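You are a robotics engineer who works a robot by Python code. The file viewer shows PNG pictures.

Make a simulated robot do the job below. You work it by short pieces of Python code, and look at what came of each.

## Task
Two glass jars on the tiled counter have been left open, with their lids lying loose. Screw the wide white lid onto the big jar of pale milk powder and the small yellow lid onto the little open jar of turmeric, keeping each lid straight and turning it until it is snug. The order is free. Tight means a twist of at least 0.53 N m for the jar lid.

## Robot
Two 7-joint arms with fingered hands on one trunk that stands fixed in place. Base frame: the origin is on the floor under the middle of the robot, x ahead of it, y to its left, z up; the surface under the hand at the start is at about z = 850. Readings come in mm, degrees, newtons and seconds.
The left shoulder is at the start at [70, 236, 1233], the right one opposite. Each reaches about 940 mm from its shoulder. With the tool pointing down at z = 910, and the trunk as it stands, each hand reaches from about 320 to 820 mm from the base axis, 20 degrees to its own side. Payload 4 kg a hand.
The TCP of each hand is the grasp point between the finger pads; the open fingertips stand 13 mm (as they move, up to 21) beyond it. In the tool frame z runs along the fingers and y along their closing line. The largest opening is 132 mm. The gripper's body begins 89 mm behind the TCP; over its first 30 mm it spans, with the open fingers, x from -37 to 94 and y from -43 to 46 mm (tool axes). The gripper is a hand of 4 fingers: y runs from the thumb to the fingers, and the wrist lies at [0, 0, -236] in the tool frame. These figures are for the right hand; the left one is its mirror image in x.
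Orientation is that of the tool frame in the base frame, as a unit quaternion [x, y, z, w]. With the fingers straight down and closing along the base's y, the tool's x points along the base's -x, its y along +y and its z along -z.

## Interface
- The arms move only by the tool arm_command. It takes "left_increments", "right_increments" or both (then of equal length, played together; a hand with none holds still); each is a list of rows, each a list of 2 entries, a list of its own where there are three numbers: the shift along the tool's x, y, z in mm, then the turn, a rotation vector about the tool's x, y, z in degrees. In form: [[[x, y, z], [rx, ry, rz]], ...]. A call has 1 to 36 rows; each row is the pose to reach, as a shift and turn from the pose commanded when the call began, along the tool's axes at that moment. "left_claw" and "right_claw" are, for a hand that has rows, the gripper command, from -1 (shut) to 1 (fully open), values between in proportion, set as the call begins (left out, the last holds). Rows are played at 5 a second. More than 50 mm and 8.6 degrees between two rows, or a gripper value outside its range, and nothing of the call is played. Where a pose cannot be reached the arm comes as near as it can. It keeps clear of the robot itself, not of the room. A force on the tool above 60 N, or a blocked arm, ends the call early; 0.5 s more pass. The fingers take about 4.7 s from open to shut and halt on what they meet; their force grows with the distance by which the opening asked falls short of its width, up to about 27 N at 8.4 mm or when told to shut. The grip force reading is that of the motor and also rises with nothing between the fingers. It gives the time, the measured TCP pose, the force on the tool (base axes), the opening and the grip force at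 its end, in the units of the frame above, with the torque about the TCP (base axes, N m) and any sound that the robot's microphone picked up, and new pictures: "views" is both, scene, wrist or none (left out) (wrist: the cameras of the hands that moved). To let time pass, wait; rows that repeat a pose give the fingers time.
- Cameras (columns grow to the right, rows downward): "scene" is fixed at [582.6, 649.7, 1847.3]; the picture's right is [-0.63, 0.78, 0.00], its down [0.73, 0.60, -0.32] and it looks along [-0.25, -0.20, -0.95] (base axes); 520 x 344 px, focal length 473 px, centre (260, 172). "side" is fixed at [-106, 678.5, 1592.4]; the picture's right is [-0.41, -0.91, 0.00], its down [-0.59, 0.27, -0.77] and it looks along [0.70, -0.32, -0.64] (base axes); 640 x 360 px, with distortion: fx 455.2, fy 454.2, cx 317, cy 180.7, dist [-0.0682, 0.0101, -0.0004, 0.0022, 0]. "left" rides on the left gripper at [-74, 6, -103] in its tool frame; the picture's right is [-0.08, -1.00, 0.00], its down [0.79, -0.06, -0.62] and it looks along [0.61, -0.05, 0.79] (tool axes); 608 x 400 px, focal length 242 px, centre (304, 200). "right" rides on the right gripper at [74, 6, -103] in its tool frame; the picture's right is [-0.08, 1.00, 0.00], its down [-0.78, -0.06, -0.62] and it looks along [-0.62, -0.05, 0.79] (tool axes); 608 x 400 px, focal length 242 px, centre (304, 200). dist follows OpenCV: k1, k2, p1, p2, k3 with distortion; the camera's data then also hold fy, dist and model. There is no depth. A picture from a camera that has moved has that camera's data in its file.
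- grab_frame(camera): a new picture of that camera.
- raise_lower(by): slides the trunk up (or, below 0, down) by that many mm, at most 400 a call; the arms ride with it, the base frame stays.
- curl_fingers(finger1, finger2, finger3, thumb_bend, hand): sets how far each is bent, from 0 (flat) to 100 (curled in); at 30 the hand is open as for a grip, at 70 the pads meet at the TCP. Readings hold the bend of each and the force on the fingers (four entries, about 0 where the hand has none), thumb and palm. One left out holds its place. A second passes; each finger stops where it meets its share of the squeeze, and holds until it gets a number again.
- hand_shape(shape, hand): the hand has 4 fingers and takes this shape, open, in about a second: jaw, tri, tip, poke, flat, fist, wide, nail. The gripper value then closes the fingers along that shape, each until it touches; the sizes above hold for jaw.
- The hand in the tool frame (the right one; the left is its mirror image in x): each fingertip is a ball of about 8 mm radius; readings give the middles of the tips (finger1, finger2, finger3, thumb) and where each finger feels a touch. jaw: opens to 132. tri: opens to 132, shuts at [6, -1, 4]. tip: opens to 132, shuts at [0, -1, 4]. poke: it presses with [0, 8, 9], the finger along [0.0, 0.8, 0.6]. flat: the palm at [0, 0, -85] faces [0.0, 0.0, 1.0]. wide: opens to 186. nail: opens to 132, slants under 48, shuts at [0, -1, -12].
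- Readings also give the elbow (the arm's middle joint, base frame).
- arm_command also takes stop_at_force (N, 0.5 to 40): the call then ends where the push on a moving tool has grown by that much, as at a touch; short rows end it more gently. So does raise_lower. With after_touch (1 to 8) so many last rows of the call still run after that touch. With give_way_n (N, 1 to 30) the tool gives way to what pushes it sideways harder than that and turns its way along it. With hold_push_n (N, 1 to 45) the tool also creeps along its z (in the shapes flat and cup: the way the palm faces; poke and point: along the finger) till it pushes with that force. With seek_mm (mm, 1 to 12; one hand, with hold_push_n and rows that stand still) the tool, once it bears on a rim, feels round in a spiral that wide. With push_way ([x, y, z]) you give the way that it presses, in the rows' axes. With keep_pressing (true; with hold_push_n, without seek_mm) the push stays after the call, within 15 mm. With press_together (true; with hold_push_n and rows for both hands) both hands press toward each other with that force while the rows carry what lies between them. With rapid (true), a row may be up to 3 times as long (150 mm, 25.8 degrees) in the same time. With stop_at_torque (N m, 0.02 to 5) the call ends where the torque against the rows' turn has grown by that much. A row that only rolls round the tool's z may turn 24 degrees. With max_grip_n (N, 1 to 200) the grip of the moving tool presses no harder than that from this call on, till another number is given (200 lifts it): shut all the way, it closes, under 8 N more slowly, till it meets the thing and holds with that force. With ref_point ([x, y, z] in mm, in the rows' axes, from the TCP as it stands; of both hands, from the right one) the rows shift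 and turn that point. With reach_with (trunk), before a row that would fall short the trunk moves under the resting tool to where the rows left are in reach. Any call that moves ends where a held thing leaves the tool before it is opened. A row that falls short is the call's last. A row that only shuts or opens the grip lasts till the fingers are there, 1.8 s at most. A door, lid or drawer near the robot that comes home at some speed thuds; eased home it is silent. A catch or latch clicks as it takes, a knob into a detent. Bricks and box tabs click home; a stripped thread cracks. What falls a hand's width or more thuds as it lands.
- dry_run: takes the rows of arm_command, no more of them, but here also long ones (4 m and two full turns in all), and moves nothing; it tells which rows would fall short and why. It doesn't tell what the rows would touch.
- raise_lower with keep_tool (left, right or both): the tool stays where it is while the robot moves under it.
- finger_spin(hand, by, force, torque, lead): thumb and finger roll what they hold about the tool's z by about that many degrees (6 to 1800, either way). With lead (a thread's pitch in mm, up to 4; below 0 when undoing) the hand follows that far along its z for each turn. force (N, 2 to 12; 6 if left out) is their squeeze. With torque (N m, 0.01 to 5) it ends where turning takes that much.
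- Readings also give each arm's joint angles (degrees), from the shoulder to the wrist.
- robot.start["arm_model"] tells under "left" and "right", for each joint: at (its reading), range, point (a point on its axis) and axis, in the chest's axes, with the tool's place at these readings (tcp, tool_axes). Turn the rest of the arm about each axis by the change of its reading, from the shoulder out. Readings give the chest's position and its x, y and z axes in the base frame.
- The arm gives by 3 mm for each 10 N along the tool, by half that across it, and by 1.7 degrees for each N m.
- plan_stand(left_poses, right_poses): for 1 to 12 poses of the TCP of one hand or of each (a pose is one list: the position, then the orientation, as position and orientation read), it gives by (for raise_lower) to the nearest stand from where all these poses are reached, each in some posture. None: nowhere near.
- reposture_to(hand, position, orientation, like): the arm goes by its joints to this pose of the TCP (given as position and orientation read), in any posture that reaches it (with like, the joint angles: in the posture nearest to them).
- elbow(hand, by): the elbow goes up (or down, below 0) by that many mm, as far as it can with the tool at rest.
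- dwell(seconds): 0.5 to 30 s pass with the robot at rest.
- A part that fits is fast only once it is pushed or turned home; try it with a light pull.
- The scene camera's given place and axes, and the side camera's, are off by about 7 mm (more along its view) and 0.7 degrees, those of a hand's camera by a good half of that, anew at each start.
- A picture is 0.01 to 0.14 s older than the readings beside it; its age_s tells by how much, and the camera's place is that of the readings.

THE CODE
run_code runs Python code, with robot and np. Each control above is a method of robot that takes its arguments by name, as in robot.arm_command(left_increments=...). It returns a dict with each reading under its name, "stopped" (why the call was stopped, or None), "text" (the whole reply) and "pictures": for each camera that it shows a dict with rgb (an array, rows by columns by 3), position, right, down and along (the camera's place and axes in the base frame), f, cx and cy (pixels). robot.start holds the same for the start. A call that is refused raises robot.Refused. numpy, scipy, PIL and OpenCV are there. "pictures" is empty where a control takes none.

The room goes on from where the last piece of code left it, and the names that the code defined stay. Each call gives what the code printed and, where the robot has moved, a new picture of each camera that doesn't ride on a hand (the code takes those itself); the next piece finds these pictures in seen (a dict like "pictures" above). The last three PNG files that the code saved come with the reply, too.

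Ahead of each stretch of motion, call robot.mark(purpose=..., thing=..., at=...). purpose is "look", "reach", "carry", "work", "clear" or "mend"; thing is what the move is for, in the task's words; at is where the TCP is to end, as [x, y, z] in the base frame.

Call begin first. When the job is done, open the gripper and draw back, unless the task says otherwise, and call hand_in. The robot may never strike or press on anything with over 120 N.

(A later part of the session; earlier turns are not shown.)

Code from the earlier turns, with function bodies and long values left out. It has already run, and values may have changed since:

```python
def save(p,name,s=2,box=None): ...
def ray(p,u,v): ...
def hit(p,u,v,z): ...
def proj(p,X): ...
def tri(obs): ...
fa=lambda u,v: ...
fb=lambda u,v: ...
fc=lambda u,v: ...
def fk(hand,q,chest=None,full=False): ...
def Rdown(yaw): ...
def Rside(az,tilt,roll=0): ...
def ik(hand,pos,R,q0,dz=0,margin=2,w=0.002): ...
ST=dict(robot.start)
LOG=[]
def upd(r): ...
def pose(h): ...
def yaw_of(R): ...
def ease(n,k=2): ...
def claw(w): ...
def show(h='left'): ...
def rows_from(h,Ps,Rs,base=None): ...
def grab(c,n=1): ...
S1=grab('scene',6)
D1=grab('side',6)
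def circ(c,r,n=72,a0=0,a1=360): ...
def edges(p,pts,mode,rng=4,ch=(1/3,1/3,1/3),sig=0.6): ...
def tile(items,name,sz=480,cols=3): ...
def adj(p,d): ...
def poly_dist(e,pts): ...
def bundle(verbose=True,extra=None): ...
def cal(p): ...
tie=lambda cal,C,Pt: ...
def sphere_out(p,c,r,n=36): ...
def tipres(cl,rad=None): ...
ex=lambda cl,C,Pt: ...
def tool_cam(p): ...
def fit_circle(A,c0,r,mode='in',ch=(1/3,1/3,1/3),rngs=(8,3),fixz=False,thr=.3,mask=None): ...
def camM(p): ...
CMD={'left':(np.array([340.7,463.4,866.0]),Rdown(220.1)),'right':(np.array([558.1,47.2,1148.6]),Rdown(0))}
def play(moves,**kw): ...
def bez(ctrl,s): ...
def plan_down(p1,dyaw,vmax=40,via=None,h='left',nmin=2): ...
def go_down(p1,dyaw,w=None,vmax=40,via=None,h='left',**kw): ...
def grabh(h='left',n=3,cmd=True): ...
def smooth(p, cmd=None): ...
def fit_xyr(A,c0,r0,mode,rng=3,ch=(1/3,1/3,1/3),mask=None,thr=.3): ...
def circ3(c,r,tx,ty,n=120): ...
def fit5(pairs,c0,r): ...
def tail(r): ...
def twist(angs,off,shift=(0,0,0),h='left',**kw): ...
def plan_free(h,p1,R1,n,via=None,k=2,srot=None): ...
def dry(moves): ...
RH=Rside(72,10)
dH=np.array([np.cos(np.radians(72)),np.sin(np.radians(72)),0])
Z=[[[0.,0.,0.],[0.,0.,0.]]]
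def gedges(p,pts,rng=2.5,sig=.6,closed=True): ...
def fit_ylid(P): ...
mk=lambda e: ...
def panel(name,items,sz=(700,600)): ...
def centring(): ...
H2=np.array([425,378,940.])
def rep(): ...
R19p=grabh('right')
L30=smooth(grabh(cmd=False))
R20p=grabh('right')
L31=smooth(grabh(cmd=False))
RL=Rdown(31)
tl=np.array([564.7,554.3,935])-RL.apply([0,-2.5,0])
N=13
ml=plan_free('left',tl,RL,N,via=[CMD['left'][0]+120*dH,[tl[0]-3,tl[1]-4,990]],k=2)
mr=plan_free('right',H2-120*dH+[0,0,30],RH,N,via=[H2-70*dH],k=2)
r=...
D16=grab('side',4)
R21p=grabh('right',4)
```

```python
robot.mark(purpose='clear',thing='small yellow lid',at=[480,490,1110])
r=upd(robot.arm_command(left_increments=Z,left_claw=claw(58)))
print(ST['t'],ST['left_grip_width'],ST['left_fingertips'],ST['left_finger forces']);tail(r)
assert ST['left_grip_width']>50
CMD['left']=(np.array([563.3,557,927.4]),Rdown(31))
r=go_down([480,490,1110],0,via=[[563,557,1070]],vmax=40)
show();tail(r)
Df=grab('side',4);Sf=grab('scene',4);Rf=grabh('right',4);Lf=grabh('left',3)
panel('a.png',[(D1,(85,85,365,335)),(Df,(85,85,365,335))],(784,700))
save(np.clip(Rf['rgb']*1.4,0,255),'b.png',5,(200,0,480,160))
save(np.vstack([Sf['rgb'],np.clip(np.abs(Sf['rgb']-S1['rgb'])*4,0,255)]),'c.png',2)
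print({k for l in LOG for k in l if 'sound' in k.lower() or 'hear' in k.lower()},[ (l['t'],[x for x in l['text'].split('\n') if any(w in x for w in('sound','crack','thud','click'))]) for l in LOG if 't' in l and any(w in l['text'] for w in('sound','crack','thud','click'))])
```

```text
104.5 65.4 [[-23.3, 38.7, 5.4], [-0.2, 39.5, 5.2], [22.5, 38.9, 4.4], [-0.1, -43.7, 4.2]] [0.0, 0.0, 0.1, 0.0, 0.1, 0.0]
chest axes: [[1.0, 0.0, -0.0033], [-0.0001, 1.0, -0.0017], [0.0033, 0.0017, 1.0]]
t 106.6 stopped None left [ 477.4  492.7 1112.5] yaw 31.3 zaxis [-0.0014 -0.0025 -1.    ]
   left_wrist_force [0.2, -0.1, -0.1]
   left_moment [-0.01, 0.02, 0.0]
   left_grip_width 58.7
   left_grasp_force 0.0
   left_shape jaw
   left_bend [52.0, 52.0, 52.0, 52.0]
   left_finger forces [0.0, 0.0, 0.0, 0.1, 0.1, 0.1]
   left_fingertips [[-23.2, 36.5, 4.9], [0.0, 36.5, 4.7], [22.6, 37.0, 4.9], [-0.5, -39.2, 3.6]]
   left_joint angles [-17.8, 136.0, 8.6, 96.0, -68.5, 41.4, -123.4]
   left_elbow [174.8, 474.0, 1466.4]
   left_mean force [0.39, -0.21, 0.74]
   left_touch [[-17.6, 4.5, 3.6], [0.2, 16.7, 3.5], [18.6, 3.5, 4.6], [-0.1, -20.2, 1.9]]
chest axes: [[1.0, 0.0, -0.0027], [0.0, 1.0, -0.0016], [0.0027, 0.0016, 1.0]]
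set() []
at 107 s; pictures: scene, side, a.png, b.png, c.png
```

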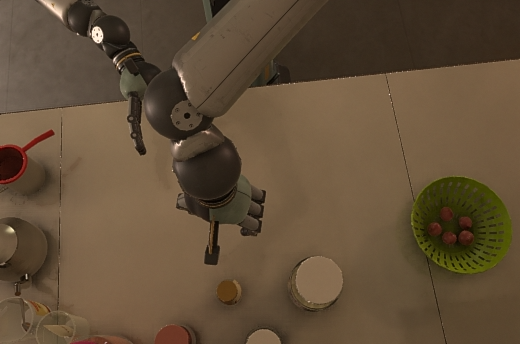

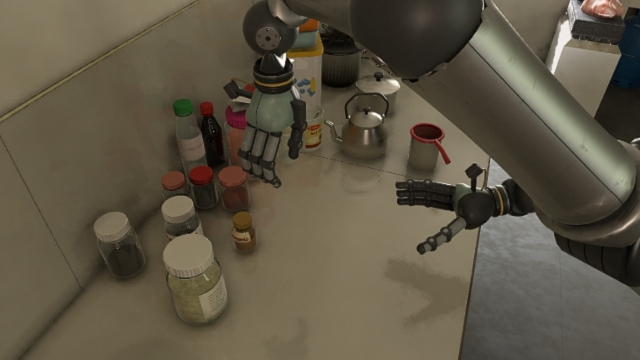

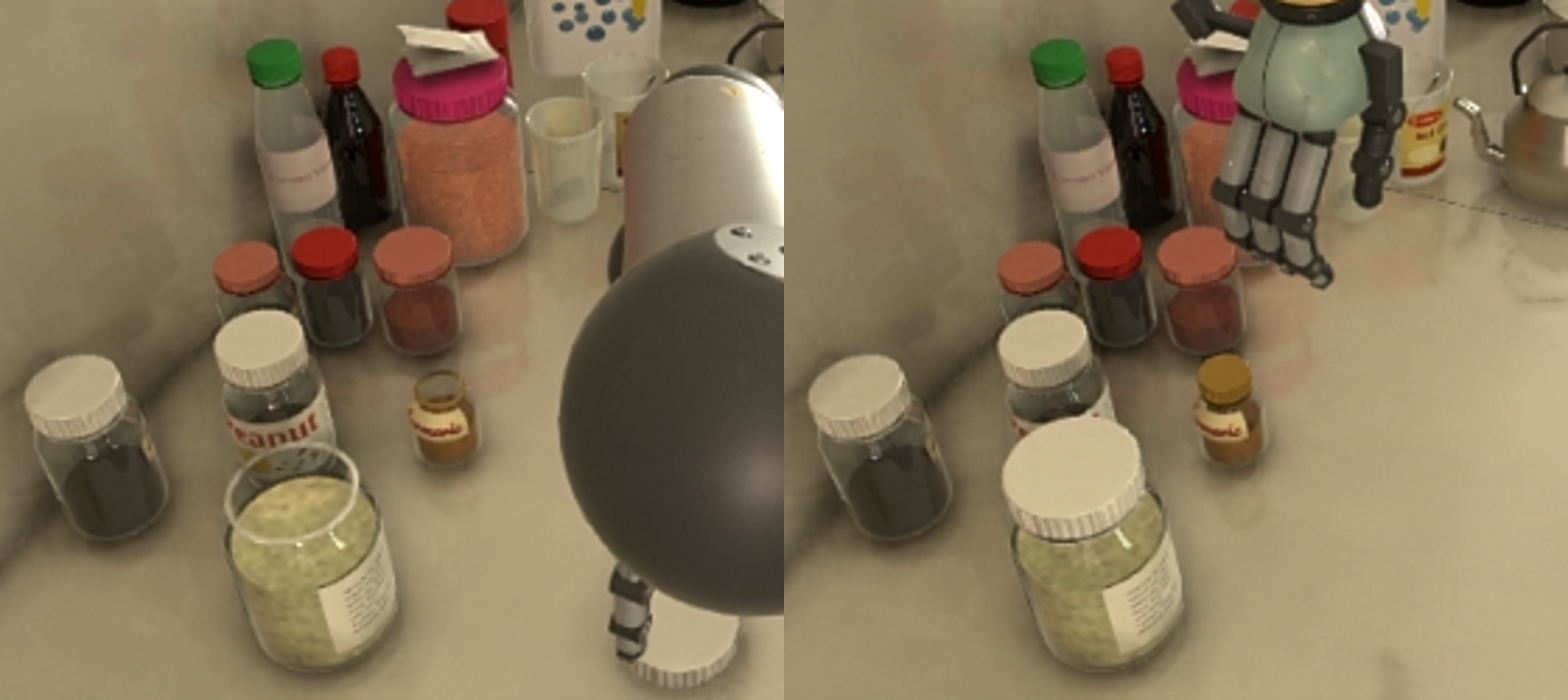

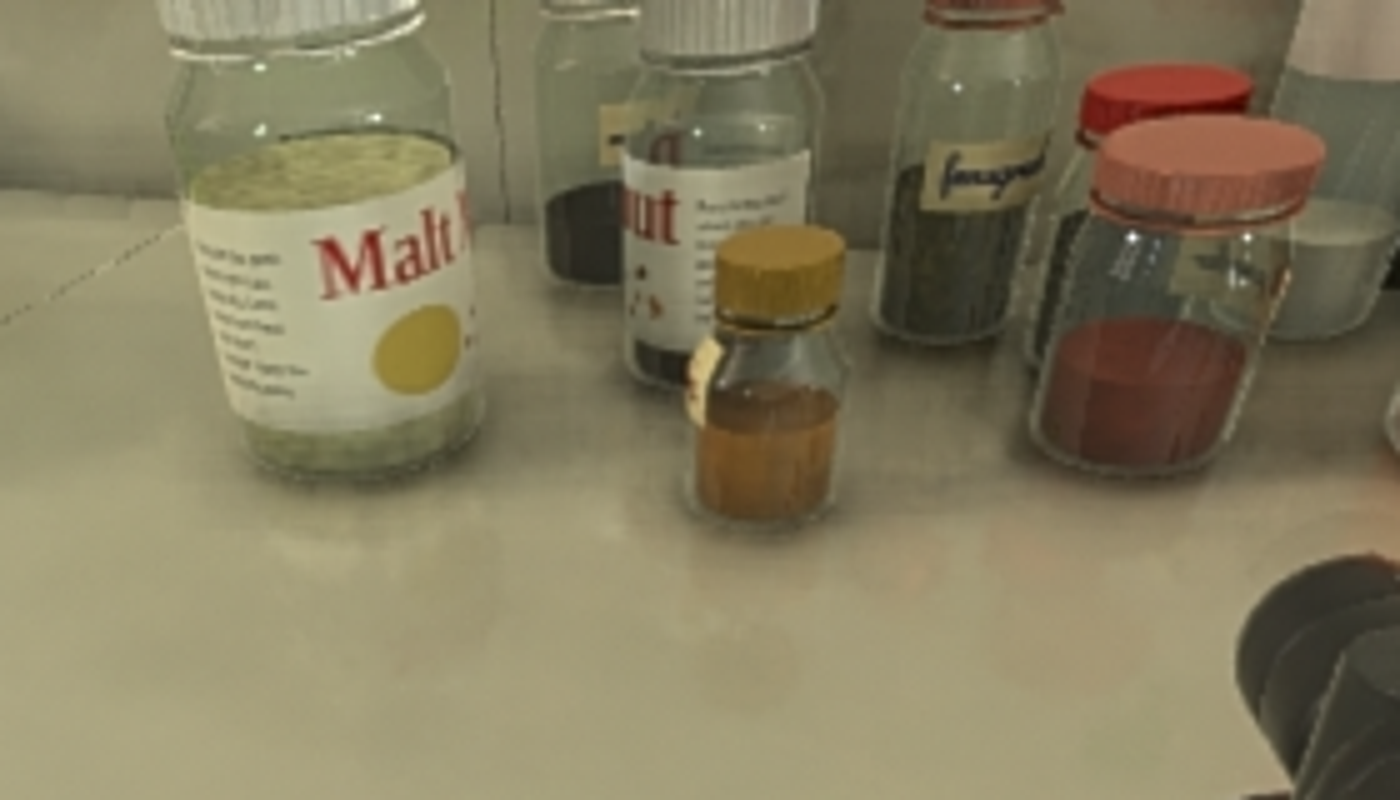

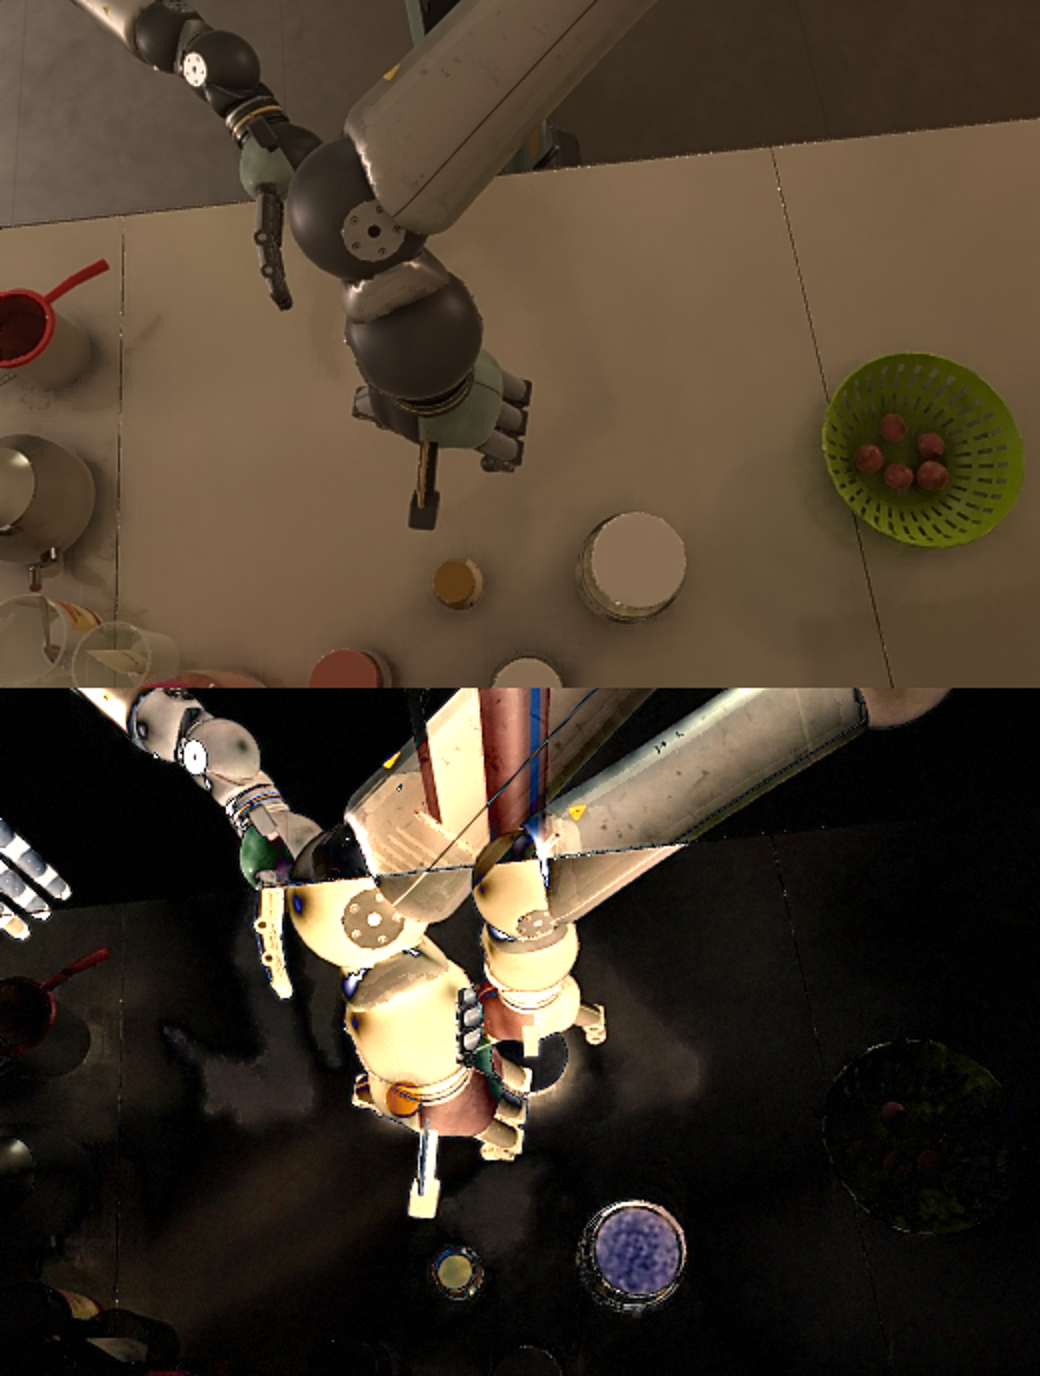

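Request:
hand_in()

```text
Handed in.
```

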